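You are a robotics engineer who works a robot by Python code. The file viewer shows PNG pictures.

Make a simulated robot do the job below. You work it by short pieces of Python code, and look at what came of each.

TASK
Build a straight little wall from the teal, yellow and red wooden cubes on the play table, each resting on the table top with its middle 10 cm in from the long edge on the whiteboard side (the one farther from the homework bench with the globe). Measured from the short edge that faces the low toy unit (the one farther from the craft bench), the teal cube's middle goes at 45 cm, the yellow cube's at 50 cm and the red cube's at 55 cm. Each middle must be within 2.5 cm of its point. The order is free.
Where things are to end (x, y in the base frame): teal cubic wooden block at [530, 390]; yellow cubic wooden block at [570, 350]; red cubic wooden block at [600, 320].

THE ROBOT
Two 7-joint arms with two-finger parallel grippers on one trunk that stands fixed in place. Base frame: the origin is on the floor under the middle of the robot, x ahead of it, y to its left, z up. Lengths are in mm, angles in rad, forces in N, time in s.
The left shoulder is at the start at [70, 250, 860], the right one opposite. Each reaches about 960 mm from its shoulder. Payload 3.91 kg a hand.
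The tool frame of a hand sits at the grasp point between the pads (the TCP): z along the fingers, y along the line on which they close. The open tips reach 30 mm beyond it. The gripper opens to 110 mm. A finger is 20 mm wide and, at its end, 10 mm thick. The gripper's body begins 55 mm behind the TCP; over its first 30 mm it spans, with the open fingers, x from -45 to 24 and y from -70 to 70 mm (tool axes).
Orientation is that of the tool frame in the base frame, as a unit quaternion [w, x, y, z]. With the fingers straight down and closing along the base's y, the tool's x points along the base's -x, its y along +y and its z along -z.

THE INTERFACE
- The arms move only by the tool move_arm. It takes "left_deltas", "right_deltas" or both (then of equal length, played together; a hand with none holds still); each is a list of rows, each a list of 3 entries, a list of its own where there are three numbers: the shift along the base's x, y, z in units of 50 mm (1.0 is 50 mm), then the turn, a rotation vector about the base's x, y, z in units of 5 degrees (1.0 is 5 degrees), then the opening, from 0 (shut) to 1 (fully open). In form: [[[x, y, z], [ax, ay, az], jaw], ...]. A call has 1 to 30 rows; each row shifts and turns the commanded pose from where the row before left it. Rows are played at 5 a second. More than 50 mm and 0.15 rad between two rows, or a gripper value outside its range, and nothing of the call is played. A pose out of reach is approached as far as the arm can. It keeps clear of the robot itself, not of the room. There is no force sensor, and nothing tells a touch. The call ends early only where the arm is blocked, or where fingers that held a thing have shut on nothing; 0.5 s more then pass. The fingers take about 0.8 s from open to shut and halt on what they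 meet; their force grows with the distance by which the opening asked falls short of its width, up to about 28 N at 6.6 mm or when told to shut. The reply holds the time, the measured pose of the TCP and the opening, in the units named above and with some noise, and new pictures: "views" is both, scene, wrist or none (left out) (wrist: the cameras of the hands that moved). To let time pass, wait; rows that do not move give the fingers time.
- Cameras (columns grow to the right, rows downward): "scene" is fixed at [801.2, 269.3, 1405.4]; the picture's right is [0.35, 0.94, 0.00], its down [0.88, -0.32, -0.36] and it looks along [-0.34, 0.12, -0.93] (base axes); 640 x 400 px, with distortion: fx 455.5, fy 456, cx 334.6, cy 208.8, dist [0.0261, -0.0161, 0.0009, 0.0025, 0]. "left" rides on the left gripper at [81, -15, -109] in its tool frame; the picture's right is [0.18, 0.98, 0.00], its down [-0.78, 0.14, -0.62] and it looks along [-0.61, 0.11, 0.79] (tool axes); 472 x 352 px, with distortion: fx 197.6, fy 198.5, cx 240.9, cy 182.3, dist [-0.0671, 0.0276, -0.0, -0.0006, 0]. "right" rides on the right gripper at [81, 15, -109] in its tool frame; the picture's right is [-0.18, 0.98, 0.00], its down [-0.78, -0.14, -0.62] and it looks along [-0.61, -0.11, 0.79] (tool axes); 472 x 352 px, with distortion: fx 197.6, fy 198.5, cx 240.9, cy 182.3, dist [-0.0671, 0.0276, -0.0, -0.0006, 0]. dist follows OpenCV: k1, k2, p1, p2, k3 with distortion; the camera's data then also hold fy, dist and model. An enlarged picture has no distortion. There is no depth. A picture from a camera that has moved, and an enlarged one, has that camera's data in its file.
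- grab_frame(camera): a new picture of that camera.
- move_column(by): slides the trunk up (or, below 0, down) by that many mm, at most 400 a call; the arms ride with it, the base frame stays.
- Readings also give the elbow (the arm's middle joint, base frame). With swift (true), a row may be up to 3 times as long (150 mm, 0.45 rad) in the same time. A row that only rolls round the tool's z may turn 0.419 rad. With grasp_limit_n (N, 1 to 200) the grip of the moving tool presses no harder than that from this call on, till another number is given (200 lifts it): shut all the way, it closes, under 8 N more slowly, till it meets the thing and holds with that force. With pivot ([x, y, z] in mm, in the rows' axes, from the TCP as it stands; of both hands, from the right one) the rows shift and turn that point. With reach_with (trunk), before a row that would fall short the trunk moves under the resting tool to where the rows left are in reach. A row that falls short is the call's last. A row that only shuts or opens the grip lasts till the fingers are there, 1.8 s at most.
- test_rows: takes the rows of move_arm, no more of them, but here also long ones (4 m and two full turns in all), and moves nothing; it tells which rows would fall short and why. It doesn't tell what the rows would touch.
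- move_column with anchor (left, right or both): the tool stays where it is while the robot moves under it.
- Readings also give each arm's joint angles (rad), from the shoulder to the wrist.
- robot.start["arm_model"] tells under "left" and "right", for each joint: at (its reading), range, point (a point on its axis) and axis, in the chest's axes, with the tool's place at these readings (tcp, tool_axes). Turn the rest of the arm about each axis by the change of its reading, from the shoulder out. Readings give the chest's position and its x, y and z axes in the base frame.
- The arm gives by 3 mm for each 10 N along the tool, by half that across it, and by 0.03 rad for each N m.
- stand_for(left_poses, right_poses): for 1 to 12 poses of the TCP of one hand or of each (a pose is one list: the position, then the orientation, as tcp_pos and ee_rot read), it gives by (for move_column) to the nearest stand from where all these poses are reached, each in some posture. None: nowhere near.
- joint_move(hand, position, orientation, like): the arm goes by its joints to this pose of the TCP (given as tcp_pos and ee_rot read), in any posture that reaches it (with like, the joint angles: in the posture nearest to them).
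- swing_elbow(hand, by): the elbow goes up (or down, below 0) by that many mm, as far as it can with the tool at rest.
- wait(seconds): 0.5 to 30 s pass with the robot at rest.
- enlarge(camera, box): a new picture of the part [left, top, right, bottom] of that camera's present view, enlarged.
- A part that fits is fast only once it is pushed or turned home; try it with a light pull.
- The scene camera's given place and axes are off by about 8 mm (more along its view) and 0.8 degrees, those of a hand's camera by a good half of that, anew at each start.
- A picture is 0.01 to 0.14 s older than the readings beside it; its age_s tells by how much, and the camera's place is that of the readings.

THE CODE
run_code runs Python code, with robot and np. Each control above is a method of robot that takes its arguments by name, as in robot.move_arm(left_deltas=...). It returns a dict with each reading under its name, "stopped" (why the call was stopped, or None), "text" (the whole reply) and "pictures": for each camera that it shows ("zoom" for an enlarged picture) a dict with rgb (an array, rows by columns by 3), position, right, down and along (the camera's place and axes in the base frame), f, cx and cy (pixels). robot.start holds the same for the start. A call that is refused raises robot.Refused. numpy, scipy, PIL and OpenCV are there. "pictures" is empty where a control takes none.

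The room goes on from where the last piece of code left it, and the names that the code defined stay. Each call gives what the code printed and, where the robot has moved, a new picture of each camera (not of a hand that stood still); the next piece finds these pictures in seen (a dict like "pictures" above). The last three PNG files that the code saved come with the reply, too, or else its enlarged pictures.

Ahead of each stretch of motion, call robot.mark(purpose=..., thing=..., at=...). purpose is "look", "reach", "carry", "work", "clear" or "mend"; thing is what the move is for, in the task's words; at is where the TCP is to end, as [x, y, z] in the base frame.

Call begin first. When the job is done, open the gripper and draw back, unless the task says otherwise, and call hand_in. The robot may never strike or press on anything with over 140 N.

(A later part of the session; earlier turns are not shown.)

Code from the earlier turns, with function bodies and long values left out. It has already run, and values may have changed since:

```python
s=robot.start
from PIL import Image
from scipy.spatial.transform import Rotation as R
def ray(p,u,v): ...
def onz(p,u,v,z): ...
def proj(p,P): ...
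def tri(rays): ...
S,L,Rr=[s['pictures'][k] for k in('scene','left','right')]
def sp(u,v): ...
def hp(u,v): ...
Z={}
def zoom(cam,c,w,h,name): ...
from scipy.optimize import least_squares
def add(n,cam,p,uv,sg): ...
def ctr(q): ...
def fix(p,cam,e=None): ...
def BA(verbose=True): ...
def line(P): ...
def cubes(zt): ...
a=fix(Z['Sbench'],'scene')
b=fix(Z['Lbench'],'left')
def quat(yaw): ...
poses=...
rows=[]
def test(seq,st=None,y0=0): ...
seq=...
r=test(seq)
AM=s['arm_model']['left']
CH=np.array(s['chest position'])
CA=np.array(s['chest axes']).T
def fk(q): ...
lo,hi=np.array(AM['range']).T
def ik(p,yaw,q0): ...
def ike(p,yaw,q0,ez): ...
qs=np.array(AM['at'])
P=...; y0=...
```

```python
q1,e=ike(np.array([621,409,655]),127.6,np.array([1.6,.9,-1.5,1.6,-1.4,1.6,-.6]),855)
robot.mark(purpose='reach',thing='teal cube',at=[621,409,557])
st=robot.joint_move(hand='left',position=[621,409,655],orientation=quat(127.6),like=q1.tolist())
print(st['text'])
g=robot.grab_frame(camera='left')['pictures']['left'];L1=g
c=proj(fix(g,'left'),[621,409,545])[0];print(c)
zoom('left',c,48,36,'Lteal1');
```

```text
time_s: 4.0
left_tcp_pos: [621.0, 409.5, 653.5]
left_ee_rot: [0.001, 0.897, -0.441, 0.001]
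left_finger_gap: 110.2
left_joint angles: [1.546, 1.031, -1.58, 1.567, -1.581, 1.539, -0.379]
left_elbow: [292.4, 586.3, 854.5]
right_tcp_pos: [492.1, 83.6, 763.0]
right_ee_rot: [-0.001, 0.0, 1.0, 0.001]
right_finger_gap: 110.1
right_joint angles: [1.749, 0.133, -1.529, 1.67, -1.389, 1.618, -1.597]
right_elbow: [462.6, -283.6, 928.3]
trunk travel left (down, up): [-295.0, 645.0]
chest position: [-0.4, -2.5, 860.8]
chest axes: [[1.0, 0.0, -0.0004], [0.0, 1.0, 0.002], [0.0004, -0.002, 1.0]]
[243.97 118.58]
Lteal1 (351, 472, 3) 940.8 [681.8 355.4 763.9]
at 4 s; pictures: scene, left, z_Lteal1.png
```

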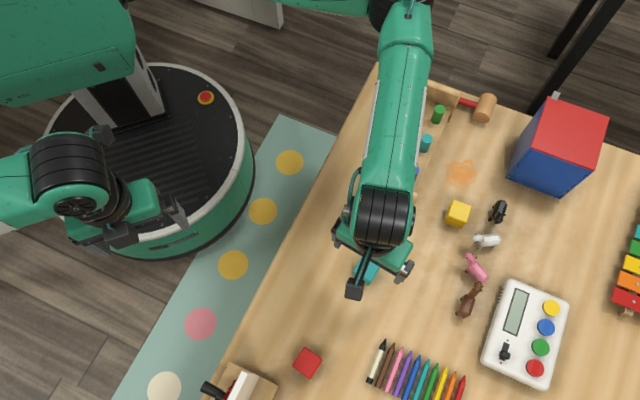

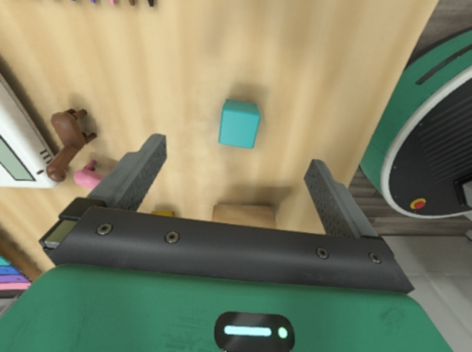

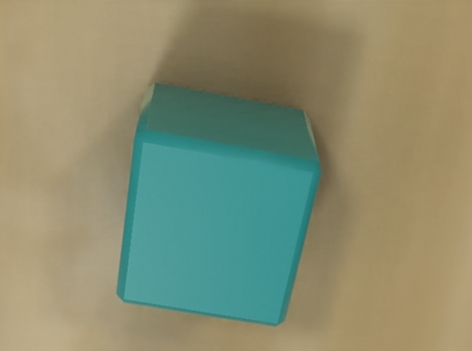

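```python
q4=[(143,142),(312,170),(277,323),(125,300)]
add('teal','left',Z['Lteal1'],ctr(q4),1.5)
add('cr0','left',L1,(151.5,7),0.7)
PT=BA()
for zt in (555,560,565):
    P=np.array([onz(fix(Z['Lteal1'],'left'),*q,zt) for q in q4]); e=np.roll(P,-1,0)-P
    print(P.mean(0),np.linalg.norm(e,axis=1),np.degrees(np.arctan2(e[:,1],e[:,0])))
    P=np.array([onz(fix(Z['teal'],'scene'),*q,zt) for q in [(299,104),(405,167),(342,270),(235,206)]]); e=np.roll(P,-1,0)-P
    print('  s',P.mean(0),np.linalg.norm(e,axis=1),np.degrees(np.arctan2(e[:,1],e[:,0])))
cubes(PT['teal'][2]-1)
print(onz(Z['Lteal1'],*ctr(q4),560))
```

```text
rms 0.6443388084751114 max 3.624672715013013
scene [ 0.1 -1.7 -3.5] [ 0.89  0.65 -0.11]
left [ 2.1 -1.8  2.1] [-0.15 -0.12  0.07]
right [  1.3  -0.8 -10.9] [ 0.14  0.66 -0.46]
b1 [527.9 773.  655.5] [1.7 2.6 4. ]
b2 [441.  861.7 658.4] [2.  3.4 4.2]
b3 [522.4 944.8 660.2] [2.2 4.  4.4]
b4 [611.2 854.  660.8] [2.1 3.2 4.2]
cr0 [747.7 401.  531.7] [2.  1.6 3.6]
cr9 [856.  510.8 528.6] [2.6 2.3 4.6]
d2 [200.1 255.7   6.4] [3.  3.2 4.4]
d3 [342.3 113.7   6.3] [3.  3.4 4.2]
d4 [482.3 -27.1   4.8] [3.3 3.9 4.3]
d5 [ 621.2 -167.1    6.2] [3.7 4.6 4.1]
pb [479.2 559.8 624.6] [1.4 1.6 3.7]
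pg [373.2 666.1 623.9] [1.5 2.2 4. ]
po [395.5 581.9 624.6] [1.3 1.5 3.7]
pr [342.2 634.7 624.5] [1.5 2.  4. ]
pt [426.1 613.6 621. ] [1.5 2.  3.9]
py [449.  528.6 624.9] [1.2 1.3 3.6]
tc [146.5 634.9 526.6] [2.4 3.5 6.3]
teal [619.  413.5 563.2] [1.2 1.1 3. ]
[616.41 416.05 555.  ] [37.45 38.34 37.41 38.24] [-141.66  128.03   38.18  -51.91]
  s [617.15 414.48 555.  ] [35.81 36.02 35.74 36.2 ] [  37.76  -52.7  -141.97  127.42]
[617.97 414.54 560.  ] [36.54 37.41 36.5  37.31] [-141.66  128.03   38.18  -51.91]
  s [618.23 413.63 560.  ] [35.6  35.81 35.53 35.98] [  37.76  -52.7  -141.97  127.42]
[619.52 413.03 565.  ] [35.63 36.48 35.6  36.38] [-141.66  128.03   38.18  -51.91]
  s [619.31 412.78 565.  ] [35.4  35.6  35.32 35.77] [  37.76  -52.7  -141.97  127.42]
teal [618.89 413.18 562.25] [38.89 39.5  39.35 39.78] [  37.71  -51.92 -141.88  127.43]
yellow [573.83 632.36 562.25] [38.64 39.25 38.62 38.64] [  47.7   -42.33 -133.2   137.71]
red [739.86 250.88 562.25] [38.47 39.15 39.32 39.3 ] [  35.36  -53.43 -144.41  125.33]
[618.63 416.31 560.  ]
at 4 s; pictures: none, as the robot has not moved
```

```python
cur=dict(p=np.array([621,409,654.5]),yaw=127.6,jaw=1.0)
def brief(r): print({k:r[k] for k in('stopped','time_s','left_tcp_pos','left_ee_rot','left_finger_gap','left_elbow')})
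def rows_for(pts,yaws,jaws):
    P=cur['p'];y=cur['yaw'];rows=[]
    for p,yw,j in zip(pts,yaws,jaws):
        rows.append([((np.array(p)-P)/50).tolist(),[0,0,float(yw-y)/5],float(j)]);P=np.array(p,float);y=yw
    return rows
def play(pts,yaws,jaws,views='none',**k):
    global st
    st=robot.move_arm(left_deltas=rows_for(pts,yaws,jaws),views=views,**k)
    cur.update(p=np.array(pts[-1],float),yaw=yaws[-1],jaw=jaws[-1]);brief(st)
    if st['stopped']: raise RuntimeError(st['text'])
    return st
def straight(p,n,yaw=None,jaw=None,**k):
    yaw=cur['yaw'] if yaw is None else yaw;jaw=cur['jaw'] if jaw is None else jaw
    t=np.arange(1,n+1)/n;u=t*t*(3-2*t);v=np.clip(u*1.6,0,1)
    d=np.array(p,float)-cur['p']
    return play(cur['p']+np.c_[v*d[0],v*d[1],u*d[2]],cur['yaw']+v*(yaw-cur['yaw']),cur['jaw']+np.clip(t*2,0,1)*(jaw-cur['jaw']),**k)
def grip(j,**k): return play([cur['p']],[cur['yaw']],[j],**k)
robot.mark(purpose='reach',thing='teal cube',at=[619,413.5,561])
straight([619,413.5,561],5,jaw=0.62)
grip(0.0);
zoom('left',(236,200),96,72,'Lhold');
```

```text
{'stopped': None, 'time_s': 5.4, 'left_tcp_pos': [618.1, 414.7, 560.9], 'left_ee_rot': [0.001, 0.897, -0.442, 0.0], 'left_finger_gap': 67.6, 'left_elbow': [295.5, 582.7, 823.0]}
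{'stopped': None, 'time_s': 6.2, 'left_tcp_pos': [617.9, 414.6, 561.4], 'left_ee_rot': [0.0, 0.897, -0.442, -0.001], 'left_finger_gap': 39.5, 'left_elbow': [295.5, 582.7, 823.0]}
Lhold (351, 472, 3) 472.3 [678.7 359.4 671.6]
at 6 s; pictures: scene, left, z_Lhold.png
```

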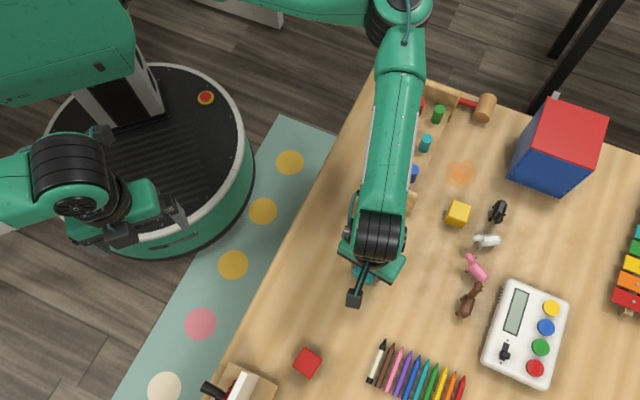

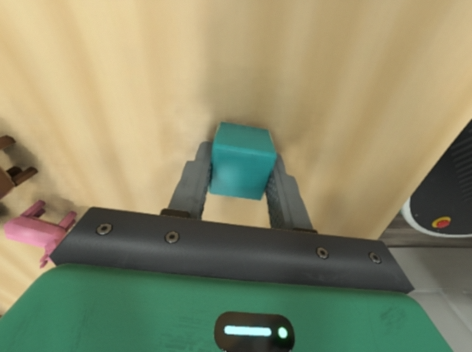

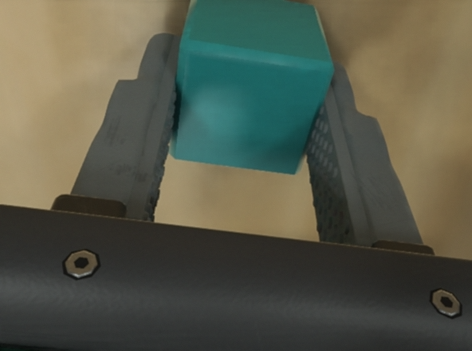

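```python
def table(TZ,S_=S):
    Sf=fix(S_,'scene')
    le=np.array([onz(Sf,*sp(*q),TZ-1) for q in [(945,154),(838,340),(765,490),(690,634),(600,808),(540,924)]])
    se=np.array([onz(Sf,*sp(*q),TZ-1) for q in [(945,154),(1040,187),(1325,289),(1590,385)]])
    c1,d1=line(le);c2,d2=line(se)
    t=np.linalg.solve(np.array([d1,-d2]).T,c2-c1);C=c1+t[0]*d1;n1=np.array([-d1[1],d1[0]])
    return C,d1,n1
C,d1,n1=table(524);print([C+a*d1+100*n1 for a in(450,500,550)])
TG=dict(teal=[532,387],yellow=[567.3,351.7],red=[602.7,316.3])
from scipy.interpolate import BSpline
def curve(ctrl,n):
    c=np.array([cur['p']]+list(ctrl),float);k=2;m=len(c)
    kn=np.r_[[0]*k,np.linspace(0,1,m-k+1),[1]*k];Pp=BSpline(kn,c,k)(np.linspace(0,1,400))
    sl=np.r_[0,np.cumsum(np.linalg.norm(np.diff(Pp,axis=0),axis=1))]
    t=np.arange(1,n+1)/n;u=t*t*(3-2*t)
    pts=np.stack([np.interp(u*sl[-1],sl,Pp[:,i]) for i in range(3)],1)
    h=np.r_[0,np.cumsum(np.linalg.norm(np.diff(Pp[:,:2],axis=0),axis=1))]
    return pts,np.interp(u*sl[-1],sl,h/h[-1])
def arc(ctrl,n,yaw,jaw=None,**k):
    jaw=cur['jaw'] if jaw is None else jaw
    pts,h=curve(ctrl,n)
    return play(pts,cur['yaw']+h*(yaw-cur['yaw']),cur['jaw']+h*(jaw-cur['jaw']),**k)
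T=TG['teal']
robot.mark(purpose='carry',thing='teal cube',at=T+[561])
arc([[619,413.5,592],T+[592],T+[560.5]],8,135,views='both');
```

```text
[array([531.69, 386.3 ]), array([567.13, 351.03]), array([602.57, 315.76])]
{'stopped': None, 'time_s': 8.3, 'left_tcp_pos': [533.1, 386.6, 565.4], 'left_ee_rot': [-0.002, 0.923, -0.385, -0.001], 'left_finger_gap': 39.0, 'left_elbow': [244.6, 608.8, 828.1]}
at 8 s; pictures: scene, left
```

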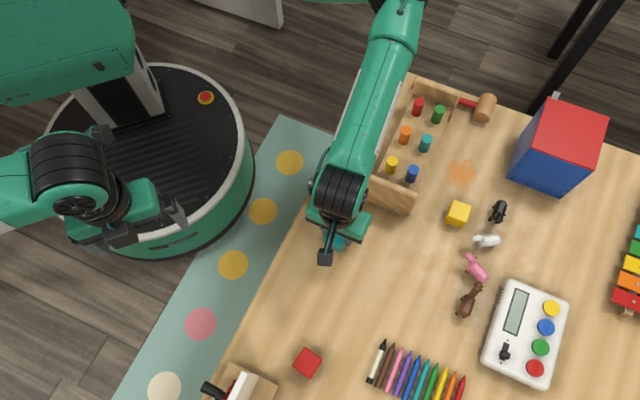

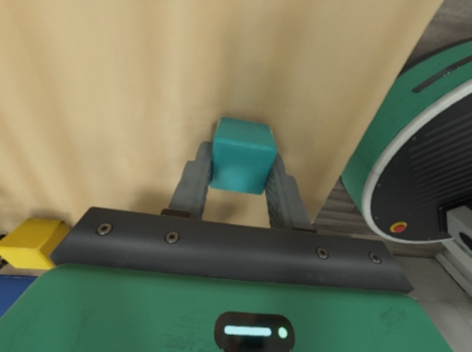

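```python
r=robot.grab_frame(camera='left');print(r['text'])
zoom('left',(243,155),60,45,'Lhold2');
zoom('scene',(338,238),48,30,'Shold2');
c=proj(fix(Rr,'right'),[532,387,545])[0];zoom('right',c,40,30,'Rhold2');
```

```text
taken
Lhold2 (351, 472, 3) 763.4 [599.8 341.4 672.6]
Shold2 (397, 640, 3) 3014.3 [ 801.2  269.3 1405.4]
Rhold2 (351, 472, 3) 1100.5 [412.1  97.8 872.5]
at 8 s; pictures: z_Lhold2.png, z_Shold2.png, z_Rhold2.png
```

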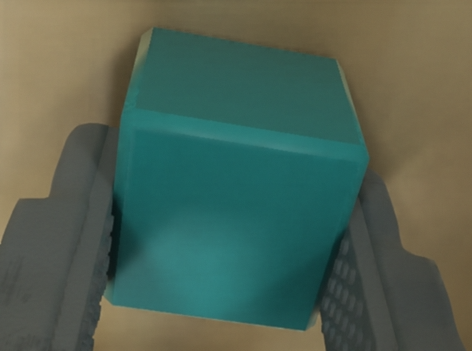

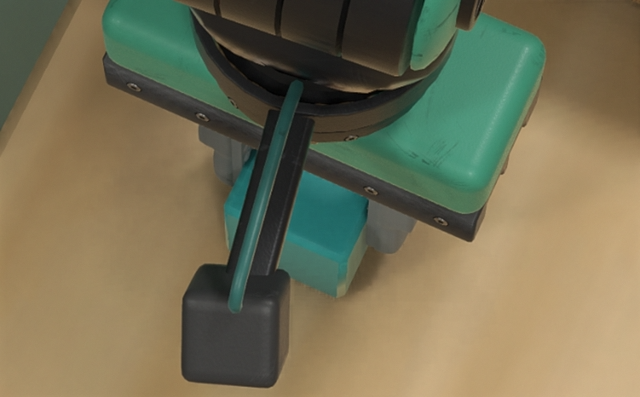

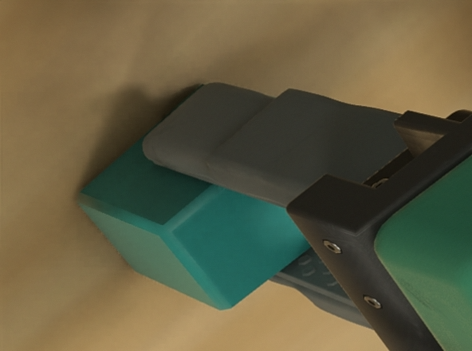

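```python
def face(name,cam,q4,zs=(564,)):
    for zt in zs:
        P=np.array([onz(fix(Z[name],cam),*q,zt) for q in q4]); e=np.roll(P,-1,0)-P
        print(name,P.mean(0),np.linalg.norm(e,axis=1),np.degrees(np.arctan2(e[:,1],e[:,0])))
face('Lhold2','left',[(135,128),(358,163),(306,329),(115,304)],(561,564,567))
face('Lhold','left',[(190,52),(327,74),(294,174),(177,158)],(561,564,567))
for n,q in(('Lhold2',[(153,28),(336,58)]),('Lteal1',[(155,84),(304,111)])):
    print([onz(fix(Z[n],'left'),*x,526) for x in q])
```

```text
Lhold2 [536.63 383.35 561.  ] [36.09 36.37 36.37 36.45] [-134.89  135.25   45.24  -45.18]
Lhold2 [538.34 382.14 564.  ] [35.1  35.36 35.36 35.45] [-134.89  135.25   45.24  -45.18]
Lhold2 [540.05 380.94 567.  ] [34.1  34.36 34.36 34.44] [-134.89  135.25   45.24  -45.18]
Lhold [617.83 412.43 561.  ] [36.49 37.07 36.68 37.  ] [-142.56  127.59   37.34  -52.72]
Lhold [619.49 410.91 564.  ] [35.47 36.04 35.66 35.97] [-142.56  127.59   37.34  -52.72]
Lhold [621.15 409.39 567.  ] [34.46 35.01 34.64 34.94] [-142.56  127.59   37.34  -52.72]
[array([564.73, 381.23, 526.  ]), array([539.67, 355.71, 526.  ])]
[array([645.29, 409.01, 526.  ]), array([616.6 , 386.72, 526.  ])]
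at 8 s; pictures: none, as the robot has not moved
```

```python
robot.mark(purpose='clear',thing='teal cube',at=T+[561])
grip(0.57)
robot.mark(purpose='reach',thing='yellow cube',at=[574,632,561])
arc([T+[610],T+[670],[600,510,700],[574,632,680],[574,632,650]],13,137.6);
c=proj(fix(robot.grab_frame(camera='left')['pictures']['left'],'left'),[574,632,550])[0]
zoom('left',c,48,36,'Lyel');
zoom('scene',(338,238),48,30,'Steal2');
```

```text
{'stopped': None, 'time_s': 9.0, 'left_tcp_pos': [532.2, 386.3, 560.1], 'left_ee_rot': [-0.002, 0.923, -0.385, -0.001], 'left_finger_gap': 62.7, 'left_elbow': [245.3, 610.7, 828.5]}
{'stopped': None, 'time_s': 11.9, 'left_tcp_pos': [573.8, 631.6, 651.2], 'left_ee_rot': [0.001, 0.932, -0.364, 0.0], 'left_finger_gap': 62.7, 'left_elbow': [204.6, 627.6, 854.7]}
Lyel (351, 472, 3) 945.3 [644.3 588.6 759.2]
Steal2 (397, 640, 3) 3014.3 [ 801.2  269.3 1405.4]
at 12 s; pictures: scene, left, z_Lyel.png, z_Steal2.png
```

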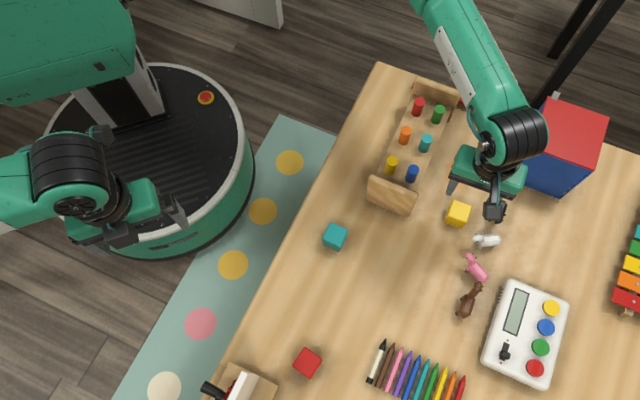

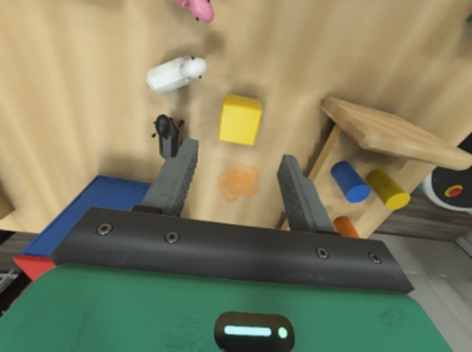

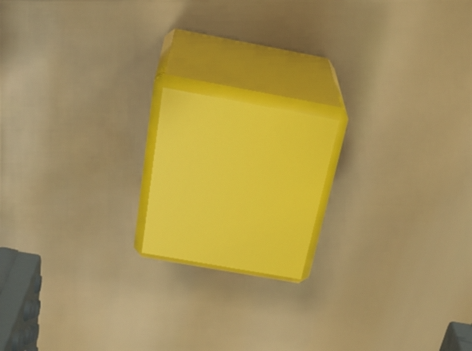

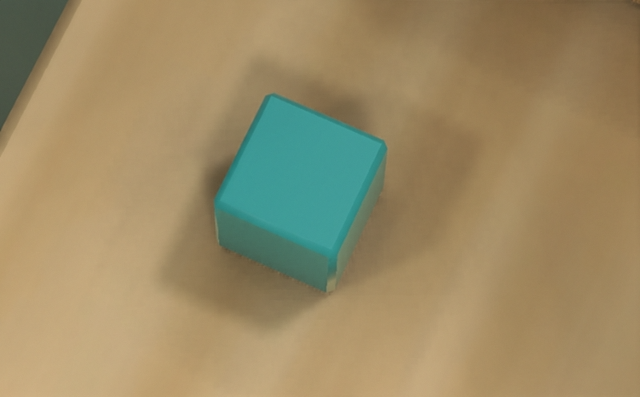

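```python
face('Lyel','left',[(162,88),(339,118),(301,279),(142,252)],(561,564,567))
face('Steal2','scene',[(274,101),(379,146),(331,250),(224,204)])
g=fix(seen['left'],'left')
print('animals',onz(g,182,122,524),onz(g,163,125,560),onz(g,205,67,555))
print('bench corner',onz(g,323,104,524),onz(g,362,143,628))
```

```text
Lyel [576.58 631.1  561.  ] [36.48 37.14 36.59 36.4 ] [-132.02  137.45   46.82  -42.71]
Lyel [577.61 630.42 564.  ] [35.92 36.57 36.02 35.84] [-132.02  137.45   46.82  -42.71]
Lyel [578.63 629.74 567.  ] [35.36 36.   35.46 35.29] [-132.02  137.45   46.82  -42.71]
Steal2 [535.08 379.97 564.  ] [34.26 35.37 34.46 35.52] [  45.29  -44.42 -134.45  135.27]
animals [606.24 694.83 524.  ] [620.52 696.99 560.  ] [638.37 627.8  555.  ]
bench corner [534.79 542.26 524.  ] [541.02 546.46 628.  ]
at 12 s; pictures: none, as the robot has not moved
```

```python
Y=[577,631]
robot.mark(purpose='reach',thing='yellow cube',at=Y+[560])
straight(Y+[560],5,yaw=137.5)
grip(0.0);
zoom('left',(243,155),60,45,'Lhold3');
```

```text
{'stopped': None, 'time_s': 13.3, 'left_tcp_pos': [576.2, 631.0, 560.0], 'left_ee_rot': [0.002, 0.932, -0.363, 0.001], 'left_finger_gap': 62.7, 'left_elbow': [216.7, 622.1, 830.7]}
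{'stopped': None, 'time_s': 15.1, 'left_tcp_pos': [577.5, 630.3, 558.8], 'left_ee_rot': [0.0, 0.932, -0.363, -0.001], 'left_finger_gap': 39.1, 'left_elbow': [217.6, 620.1, 831.8]}
Lhold3 (351, 472, 3) 763.4 [646.5 588.8 668. ]
at 15 s; pictures: scene, left, z_Lhold3.png
```

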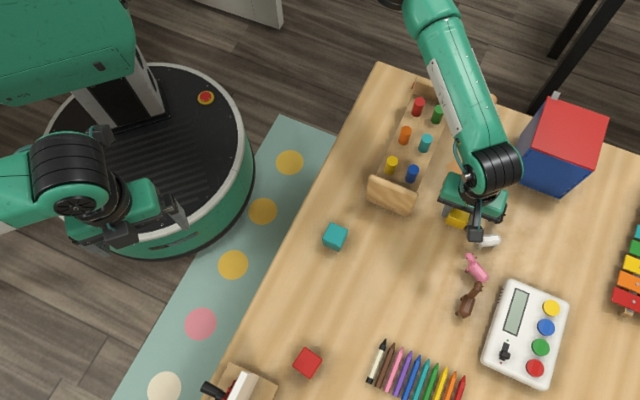

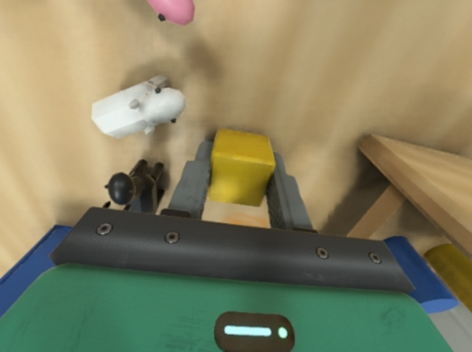

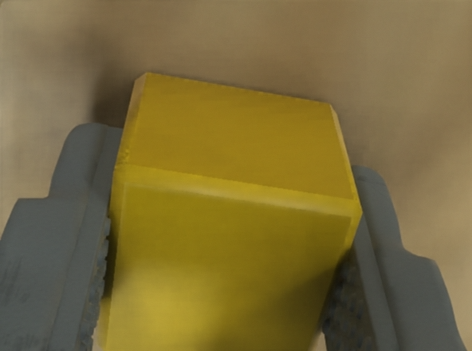

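```python
T=[571,348]
robot.mark(purpose='carry',thing='yellow cube',at=T+[560])
arc([Y+[620],Y+[680],[612,515,695],T+[660],T+[606]],14,135);
zoom('left',(243,180),80,60,'Lhold4');
```

```text
{'stopped': None, 'time_s': 19.1, 'left_tcp_pos': [568.6, 349.2, 606.0], 'left_ee_rot': [-0.003, 0.924, -0.381, -0.001], 'left_finger_gap': 39.1, 'left_elbow': [287.1, 583.4, 839.3]}
Lhold4 (351, 472, 3) 570.5 [636.9 302.8 714.3]
at 19 s; pictures: scene, left, z_Lhold4.png
```

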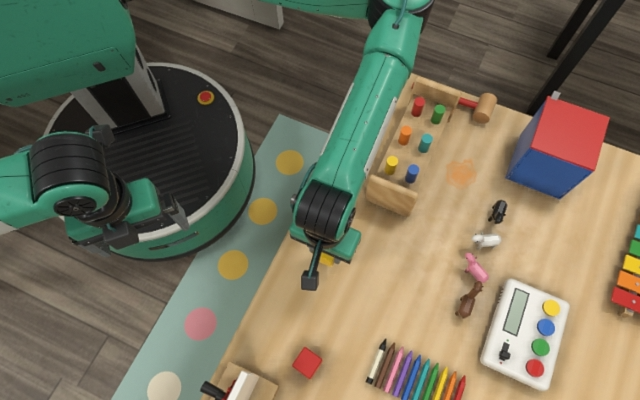

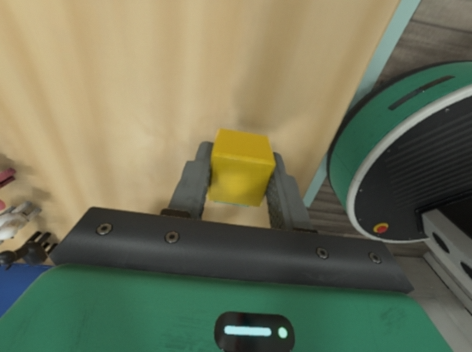

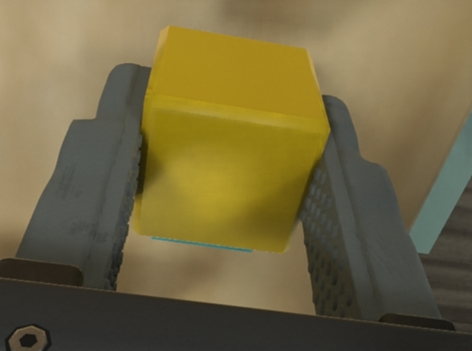

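```python
g=fix(Z['Lhold4'],'left')
e=np.array([onz(g,152,238,564),onz(g,251,252,564)]);print('teal centre',e.mean(0)[:2]+18*np.array([.707,-.707]))
face('Lhold4','left',[(152,107),(319,131),(284,251),(140,233)],(608,610,612))
```

```text
teal centre [534.84 380.26]
Lhold4 [568.62 349.92 608.  ] [36.07 36.97 36.77 36.8 ] [-134.21  136.82   45.54  -44.27]
Lhold4 [569.92 348.98 610.  ] [35.37 36.25 36.06 36.09] [-134.21  136.82   45.54  -44.27]
Lhold4 [571.21 348.03 612.  ] [34.68 35.54 35.35 35.38] [-134.21  136.82   45.54  -44.27]
at 19 s; pictures: none, as the robot has not moved
```

```python
T=[571,346.5]
robot.mark(purpose='carry',thing='yellow cube',at=T+[559.5])
straight(T+[559.5],4);
c=proj(fix(Rr,'right'),[555,360,545])[0];zoom('right',c,48,36,'Rhold5');
```

```text
{'stopped': None, 'time_s': 20.4, 'left_tcp_pos': [571.2, 344.6, 559.4], 'left_ee_rot': [-0.003, 0.924, -0.382, -0.001], 'left_finger_gap': 39.1, 'left_elbow': [290.8, 578.9, 819.8]}
Rhold5 (351, 472, 3) 907.8 [411.5  97.2 872.9]
at 20 s; pictures: scene, left, z_Rhold5.png
```

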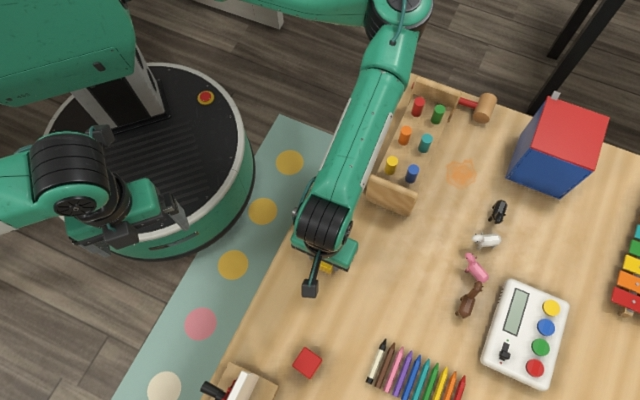

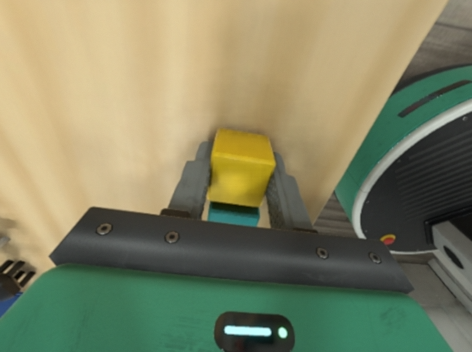

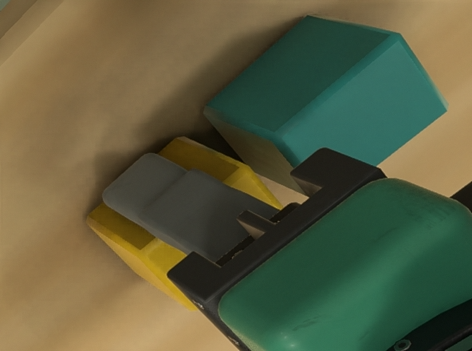

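```python
robot.mark(purpose='clear',thing='yellow cube',at=T+[559.5])
grip(0.57)
D=[741.5,250.5]
robot.mark(purpose='reach',thing='red cube',at=D+[560])
arc([T+[600],T+[645],[700,275,665],D+[640]],10,125.5);
c=proj(fix(robot.grab_frame(camera='left')['pictures']['left'],'left'),D+[550])[0]
zoom('left',c,48,36,'Lred');
zoom('scene',(328,250),48,30,'Swall');
```

```text
{'stopped': None, 'time_s': 20.9, 'left_tcp_pos': [570.8, 346.9, 561.5], 'left_ee_rot': [-0.003, 0.924, -0.382, -0.001], 'left_finger_gap': 62.0, 'left_elbow': [290.8, 578.9, 819.8]}
{'stopped': None, 'time_s': 23.4, 'left_tcp_pos': [740.9, 249.9, 637.3], 'left_ee_rot': [-0.001, 0.89, -0.457, -0.003], 'left_finger_gap': 62.0, 'left_elbow': [422.9, 438.8, 842.6]}
Lred (351, 472, 3) 946.4 [800.3 192.8 747.7]
Swall (397, 640, 3) 3018.6 [ 801.2  269.3 1405.4]
at 23 s; pictures: scene, left, z_Lred.png, z_Swall.png
```

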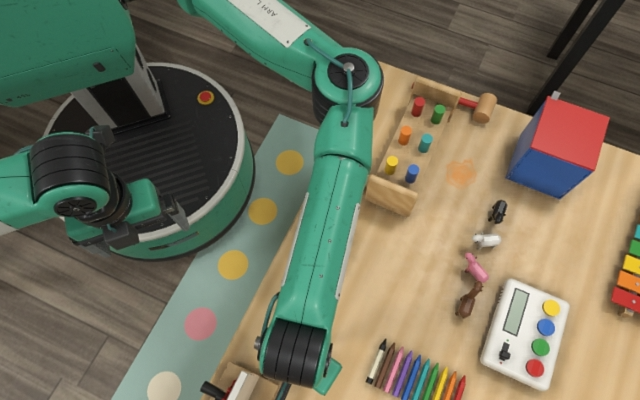

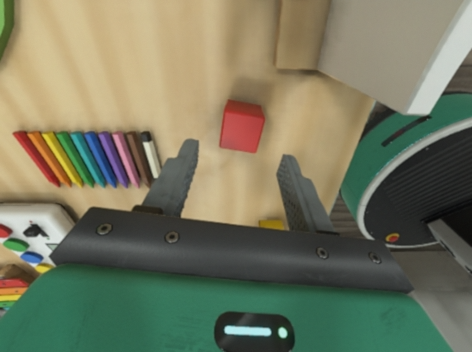

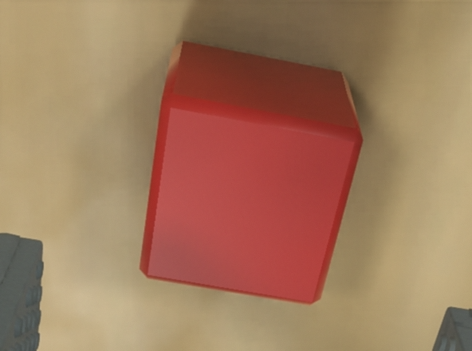

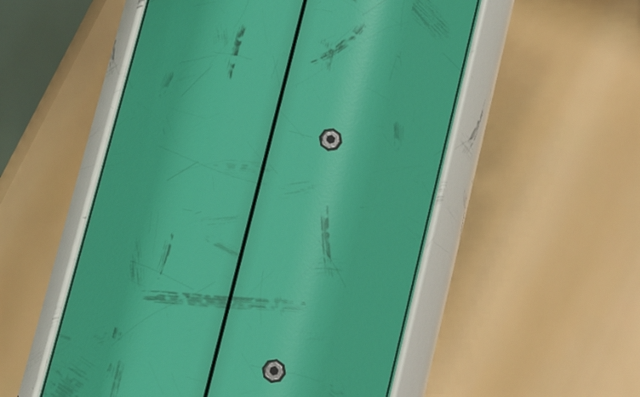

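```python
face('Lred','left',[(170,108),(354,141),(312,302),(149,276)],(561,564,567))
g=fix(seen['left'],'left')
w=tri([ray(g,408,113),ray(fix(Z['Stoy'],'scene'),262,268)]);print(w,onz(g,317,69,541))
print('cam v - wall v',(g['position'][:2].sum()-w[0][:2].sum())/2**.5)
```

```text
Lred [738.29 250.63 561.  ] [36.71 37.06 36.37 37.07] [-144.42  125.32   35.59  -54.15]
Lred [739.28 249.67 564.  ] [36.11 36.46 35.78 36.46] [-144.42  125.32   35.59  -54.15]
Lred [740.27 248.7  567.  ] [35.51 35.85 35.18 35.86] [-144.42  125.32   35.59  -54.15]
(array([731.92, 162.01, 666.03]), [np.float64(1.4734218307379015), np.float64(1.4734218307379556)]) [729.54 161.47 541.  ]
cam v - wall v 68.04728742977784
at 23 s; pictures: none, as the robot has not moved
```

```python
D=[740,250]
robot.mark(purpose='reach',thing='red cube',at=D+[561])
straight(D+[561],5)
grip(0.0);
```

```text
{'stopped': None, 'time_s': 24.8, 'left_tcp_pos': [740.1, 251.0, 562.1], 'left_ee_rot': [-0.003, 0.889, -0.457, -0.002], 'left_finger_gap': 62.0, 'left_elbow': [420.9, 435.6, 807.6]}
{'stopped': None, 'time_s': 25.7, 'left_tcp_pos': [740.0, 251.0, 561.7], 'left_ee_rot': [0.0, 0.89, -0.457, 0.0], 'left_finger_gap': 39.3, 'left_elbow': [418.5, 434.4, 805.8]}
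at 26 s; pictures: scene, left
```

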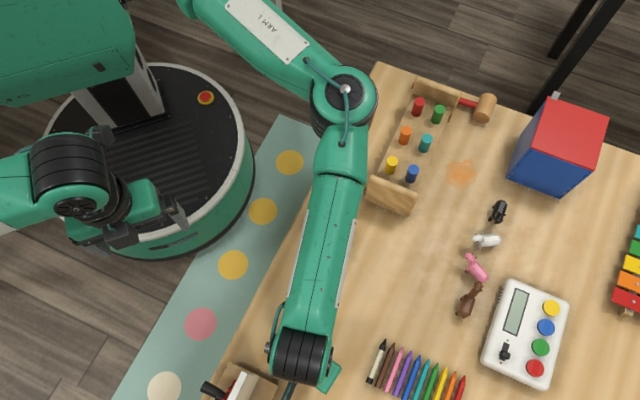

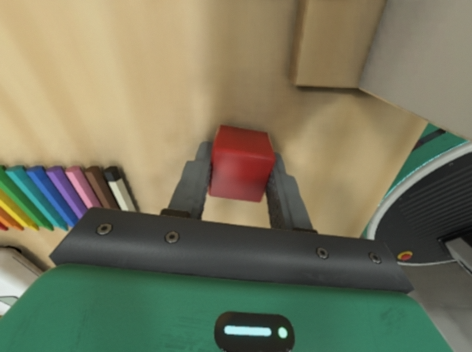

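```python
T=[605,313]
robot.mark(purpose='carry',thing='red cube',at=T+[561])
arc([D+[612],[640,303,622],T+[604]],9,135);
zoom('left',(243,180),80,60,'Lhold6');
```

```text
{'stopped': None, 'time_s': 27.9, 'left_tcp_pos': [605.5, 312.8, 605.0], 'left_ee_rot': [-0.001, 0.923, -0.384, 0.001], 'left_finger_gap': 39.3, 'left_elbow': [324.9, 558.5, 834.7]}
Lhold6 (351, 472, 3) 570.5 [672.  266.5 713.5]
at 28 s; pictures: scene, left, z_Lhold6.png
```

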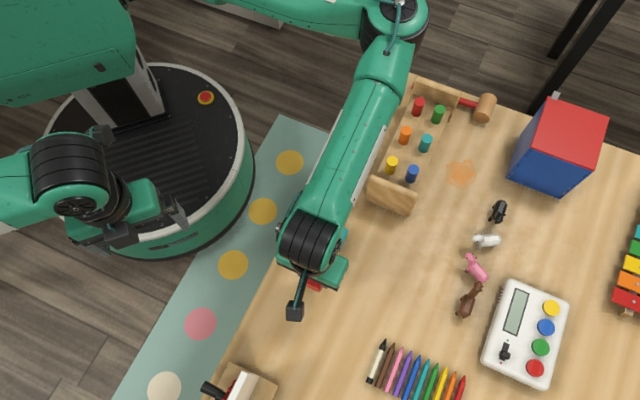

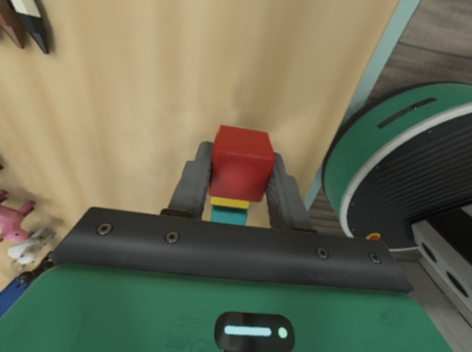

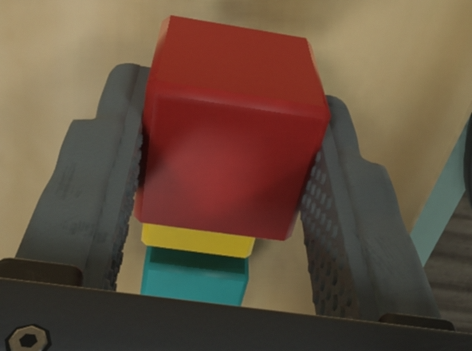

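```python
g=fix(Z['Lhold6'],'left')
e=np.array([onz(g,143,244,564),onz(g,247,258,564)]);yc=e.mean(0)[:2]+18*np.array([.707,-.707]);print('yellow centre',yc)
q4=[(154,96),(318,120),(285,239),(142,221)]
face('Lhold6','left',q4,(605,607,609))
rc=np.mean([onz(g,*q,607) for q in q4],0)[:2];sp_=np.linalg.norm(rc-yc);print(sp_)
if 45<sp_<55:
    straight(T+[560.5],4)
    c=proj(fix(Rr,'right'),[575,342,545])[0];zoom('right',c,56,42,'Rhold7');
```

```text
yellow centre [571.05 346.58]
Lhold6 [605.92 312.1  605.  ] [35.57 35.9  36.44 35.82] [-134.48  136.92   45.42  -44.47]
Lhold6 [607.15 311.2  607.  ] [34.89 35.22 35.75 35.15] [-134.48  136.92   45.42  -44.47]
Lhold6 [608.38 310.31 609.  ] [34.22 34.54 35.06 34.47] [-134.48  136.92   45.42  -44.47]
50.54785572071901
{'stopped': None, 'time_s': 28.9, 'left_tcp_pos': [602.2, 314.7, 561.1], 'left_ee_rot': [-0.001, 0.923, -0.384, 0.002], 'left_finger_gap': 39.3, 'left_elbow': [328.2, 556.5, 818.0]}
Rhold7 (351, 472, 3) 779.3 [411.4  97.1 873.1]
at 29 s; pictures: scene, left, z_Rhold7.png
```

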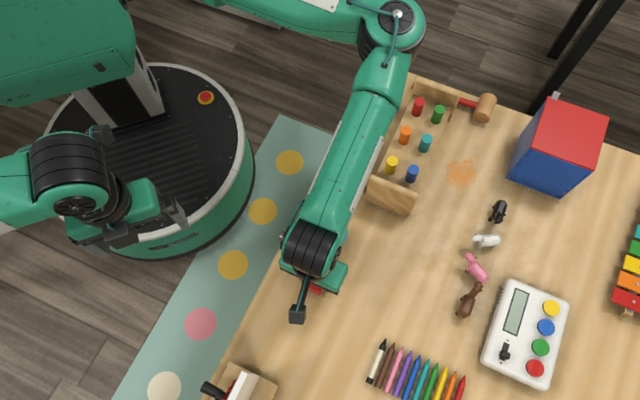

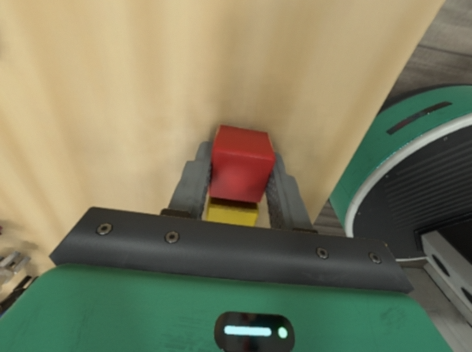

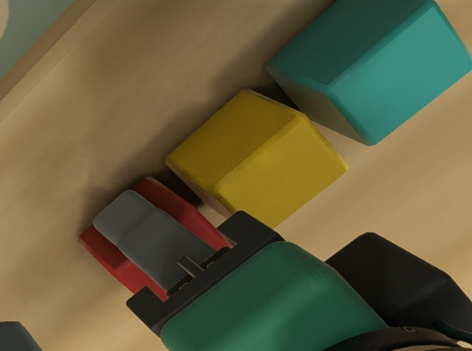

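```python
robot.mark(purpose='clear',thing='red cube',at=[510,360,725])
grip(0.57)
arc([T+[620],T+[690],[510,360,725]],8,135,jaw=1.0);
zoom('scene',(326,254),64,40,'Swall');
F=robot.grab_frame(camera='scene')['pictures']['scene']
Image.fromarray(np.vstack([S['rgb'],F['rgb']])).resize((960,1200),Image.LANCZOS).save('cmp.png')
```

```text
{'stopped': None, 'time_s': 29.5, 'left_tcp_pos': [604.3, 313.5, 560.0], 'left_ee_rot': [0.0, 0.923, -0.384, 0.001], 'left_finger_gap': 61.9, 'left_elbow': [327.7, 556.8, 814.5]}
{'stopped': None, 'time_s': 31.5, 'left_tcp_pos': [511.5, 361.7, 725.1], 'left_ee_rot': [-0.002, 0.923, -0.385, 0.0], 'left_finger_gap': 110.2, 'left_elbow': [243.9, 611.9, 873.1]}
Swall (397, 640, 3) 2266.3 [ 801.2  269.3 1405.4]
at 32 s; pictures: scene, left, z_Swall.png, cmp.png
```

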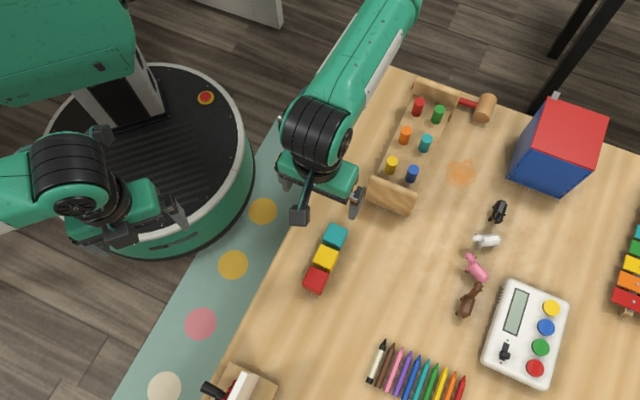

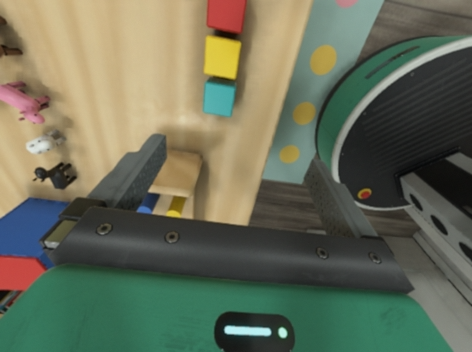

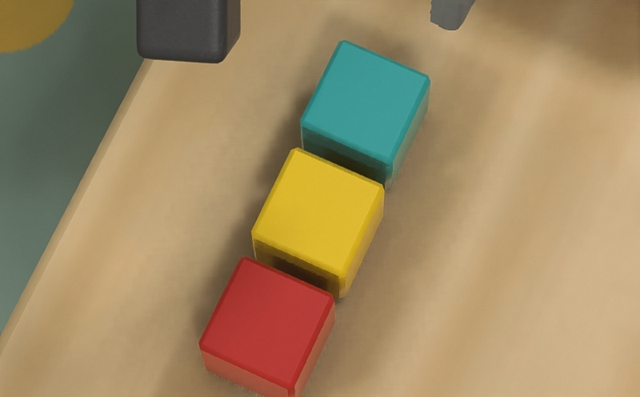

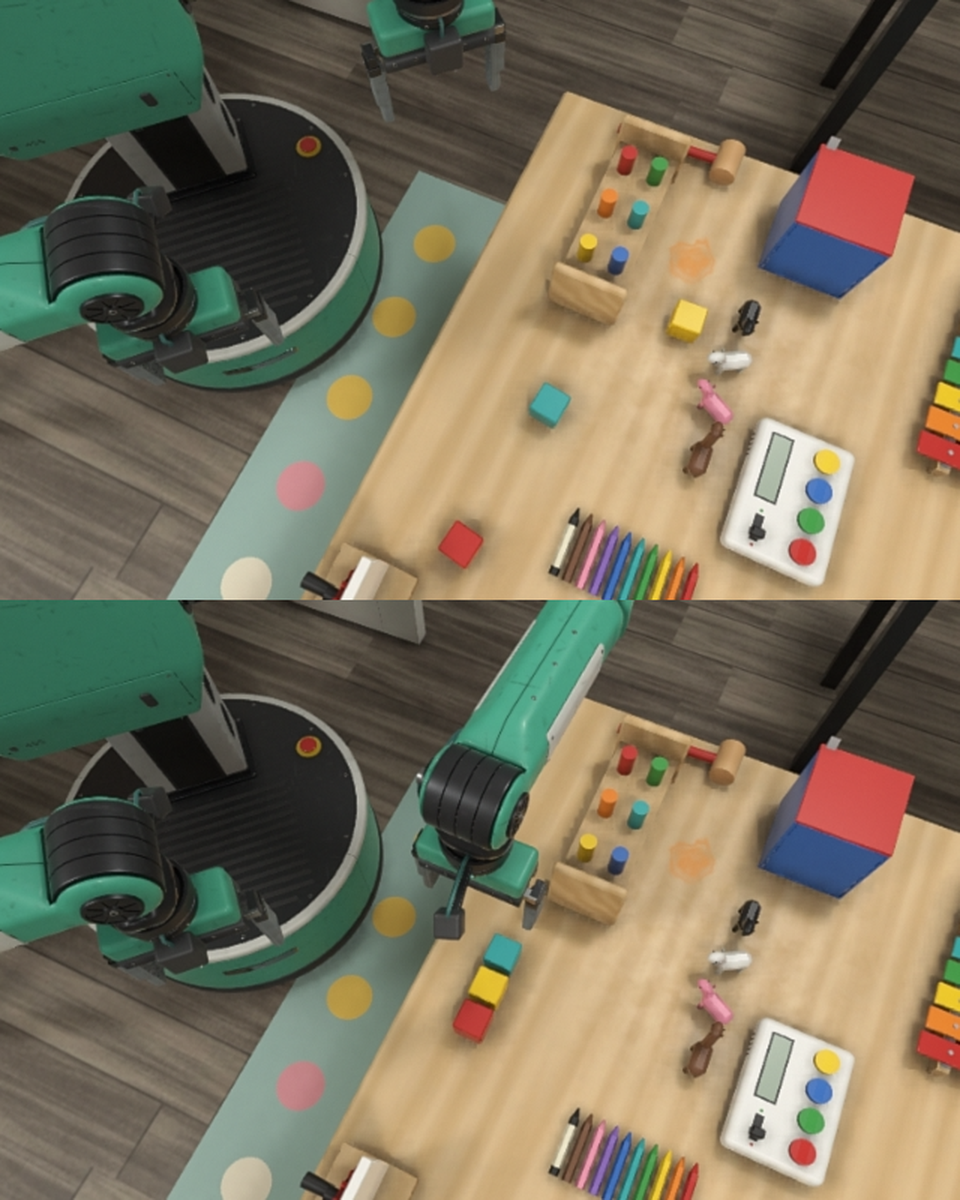

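```python
g=fix(Z['Swall'],'scene')
for n,q,t in(('teal',[(343,40),(431,77),(389,165),(300,126)],(530,390)),('yellow',[(295,148),(385,186),(341,279),(251,239)],(570,350)),('red',[(245,256),(336,296),(291,389),(198,347)],(600,320))):
    p=onz(g,*ctr(q),563)[:2];print(n,p,'along',round((p-C)@d1,1),'in',round((p-C)@n1,1),'from given',round(np.linalg.norm(p-t),1))
```

```text
teal [534.77 379.8 ] along 456.8 in 97.6 from given 11.3
yellow [570.81 346.62] along 505.7 in 99.5 from given 3.5
red [604.3  314.23] along 552.3 in 100.1 from given 7.2
at 32 s; pictures: none, as the robot has not moved
```

Request:
hand_in()

```text
Handed in.
```

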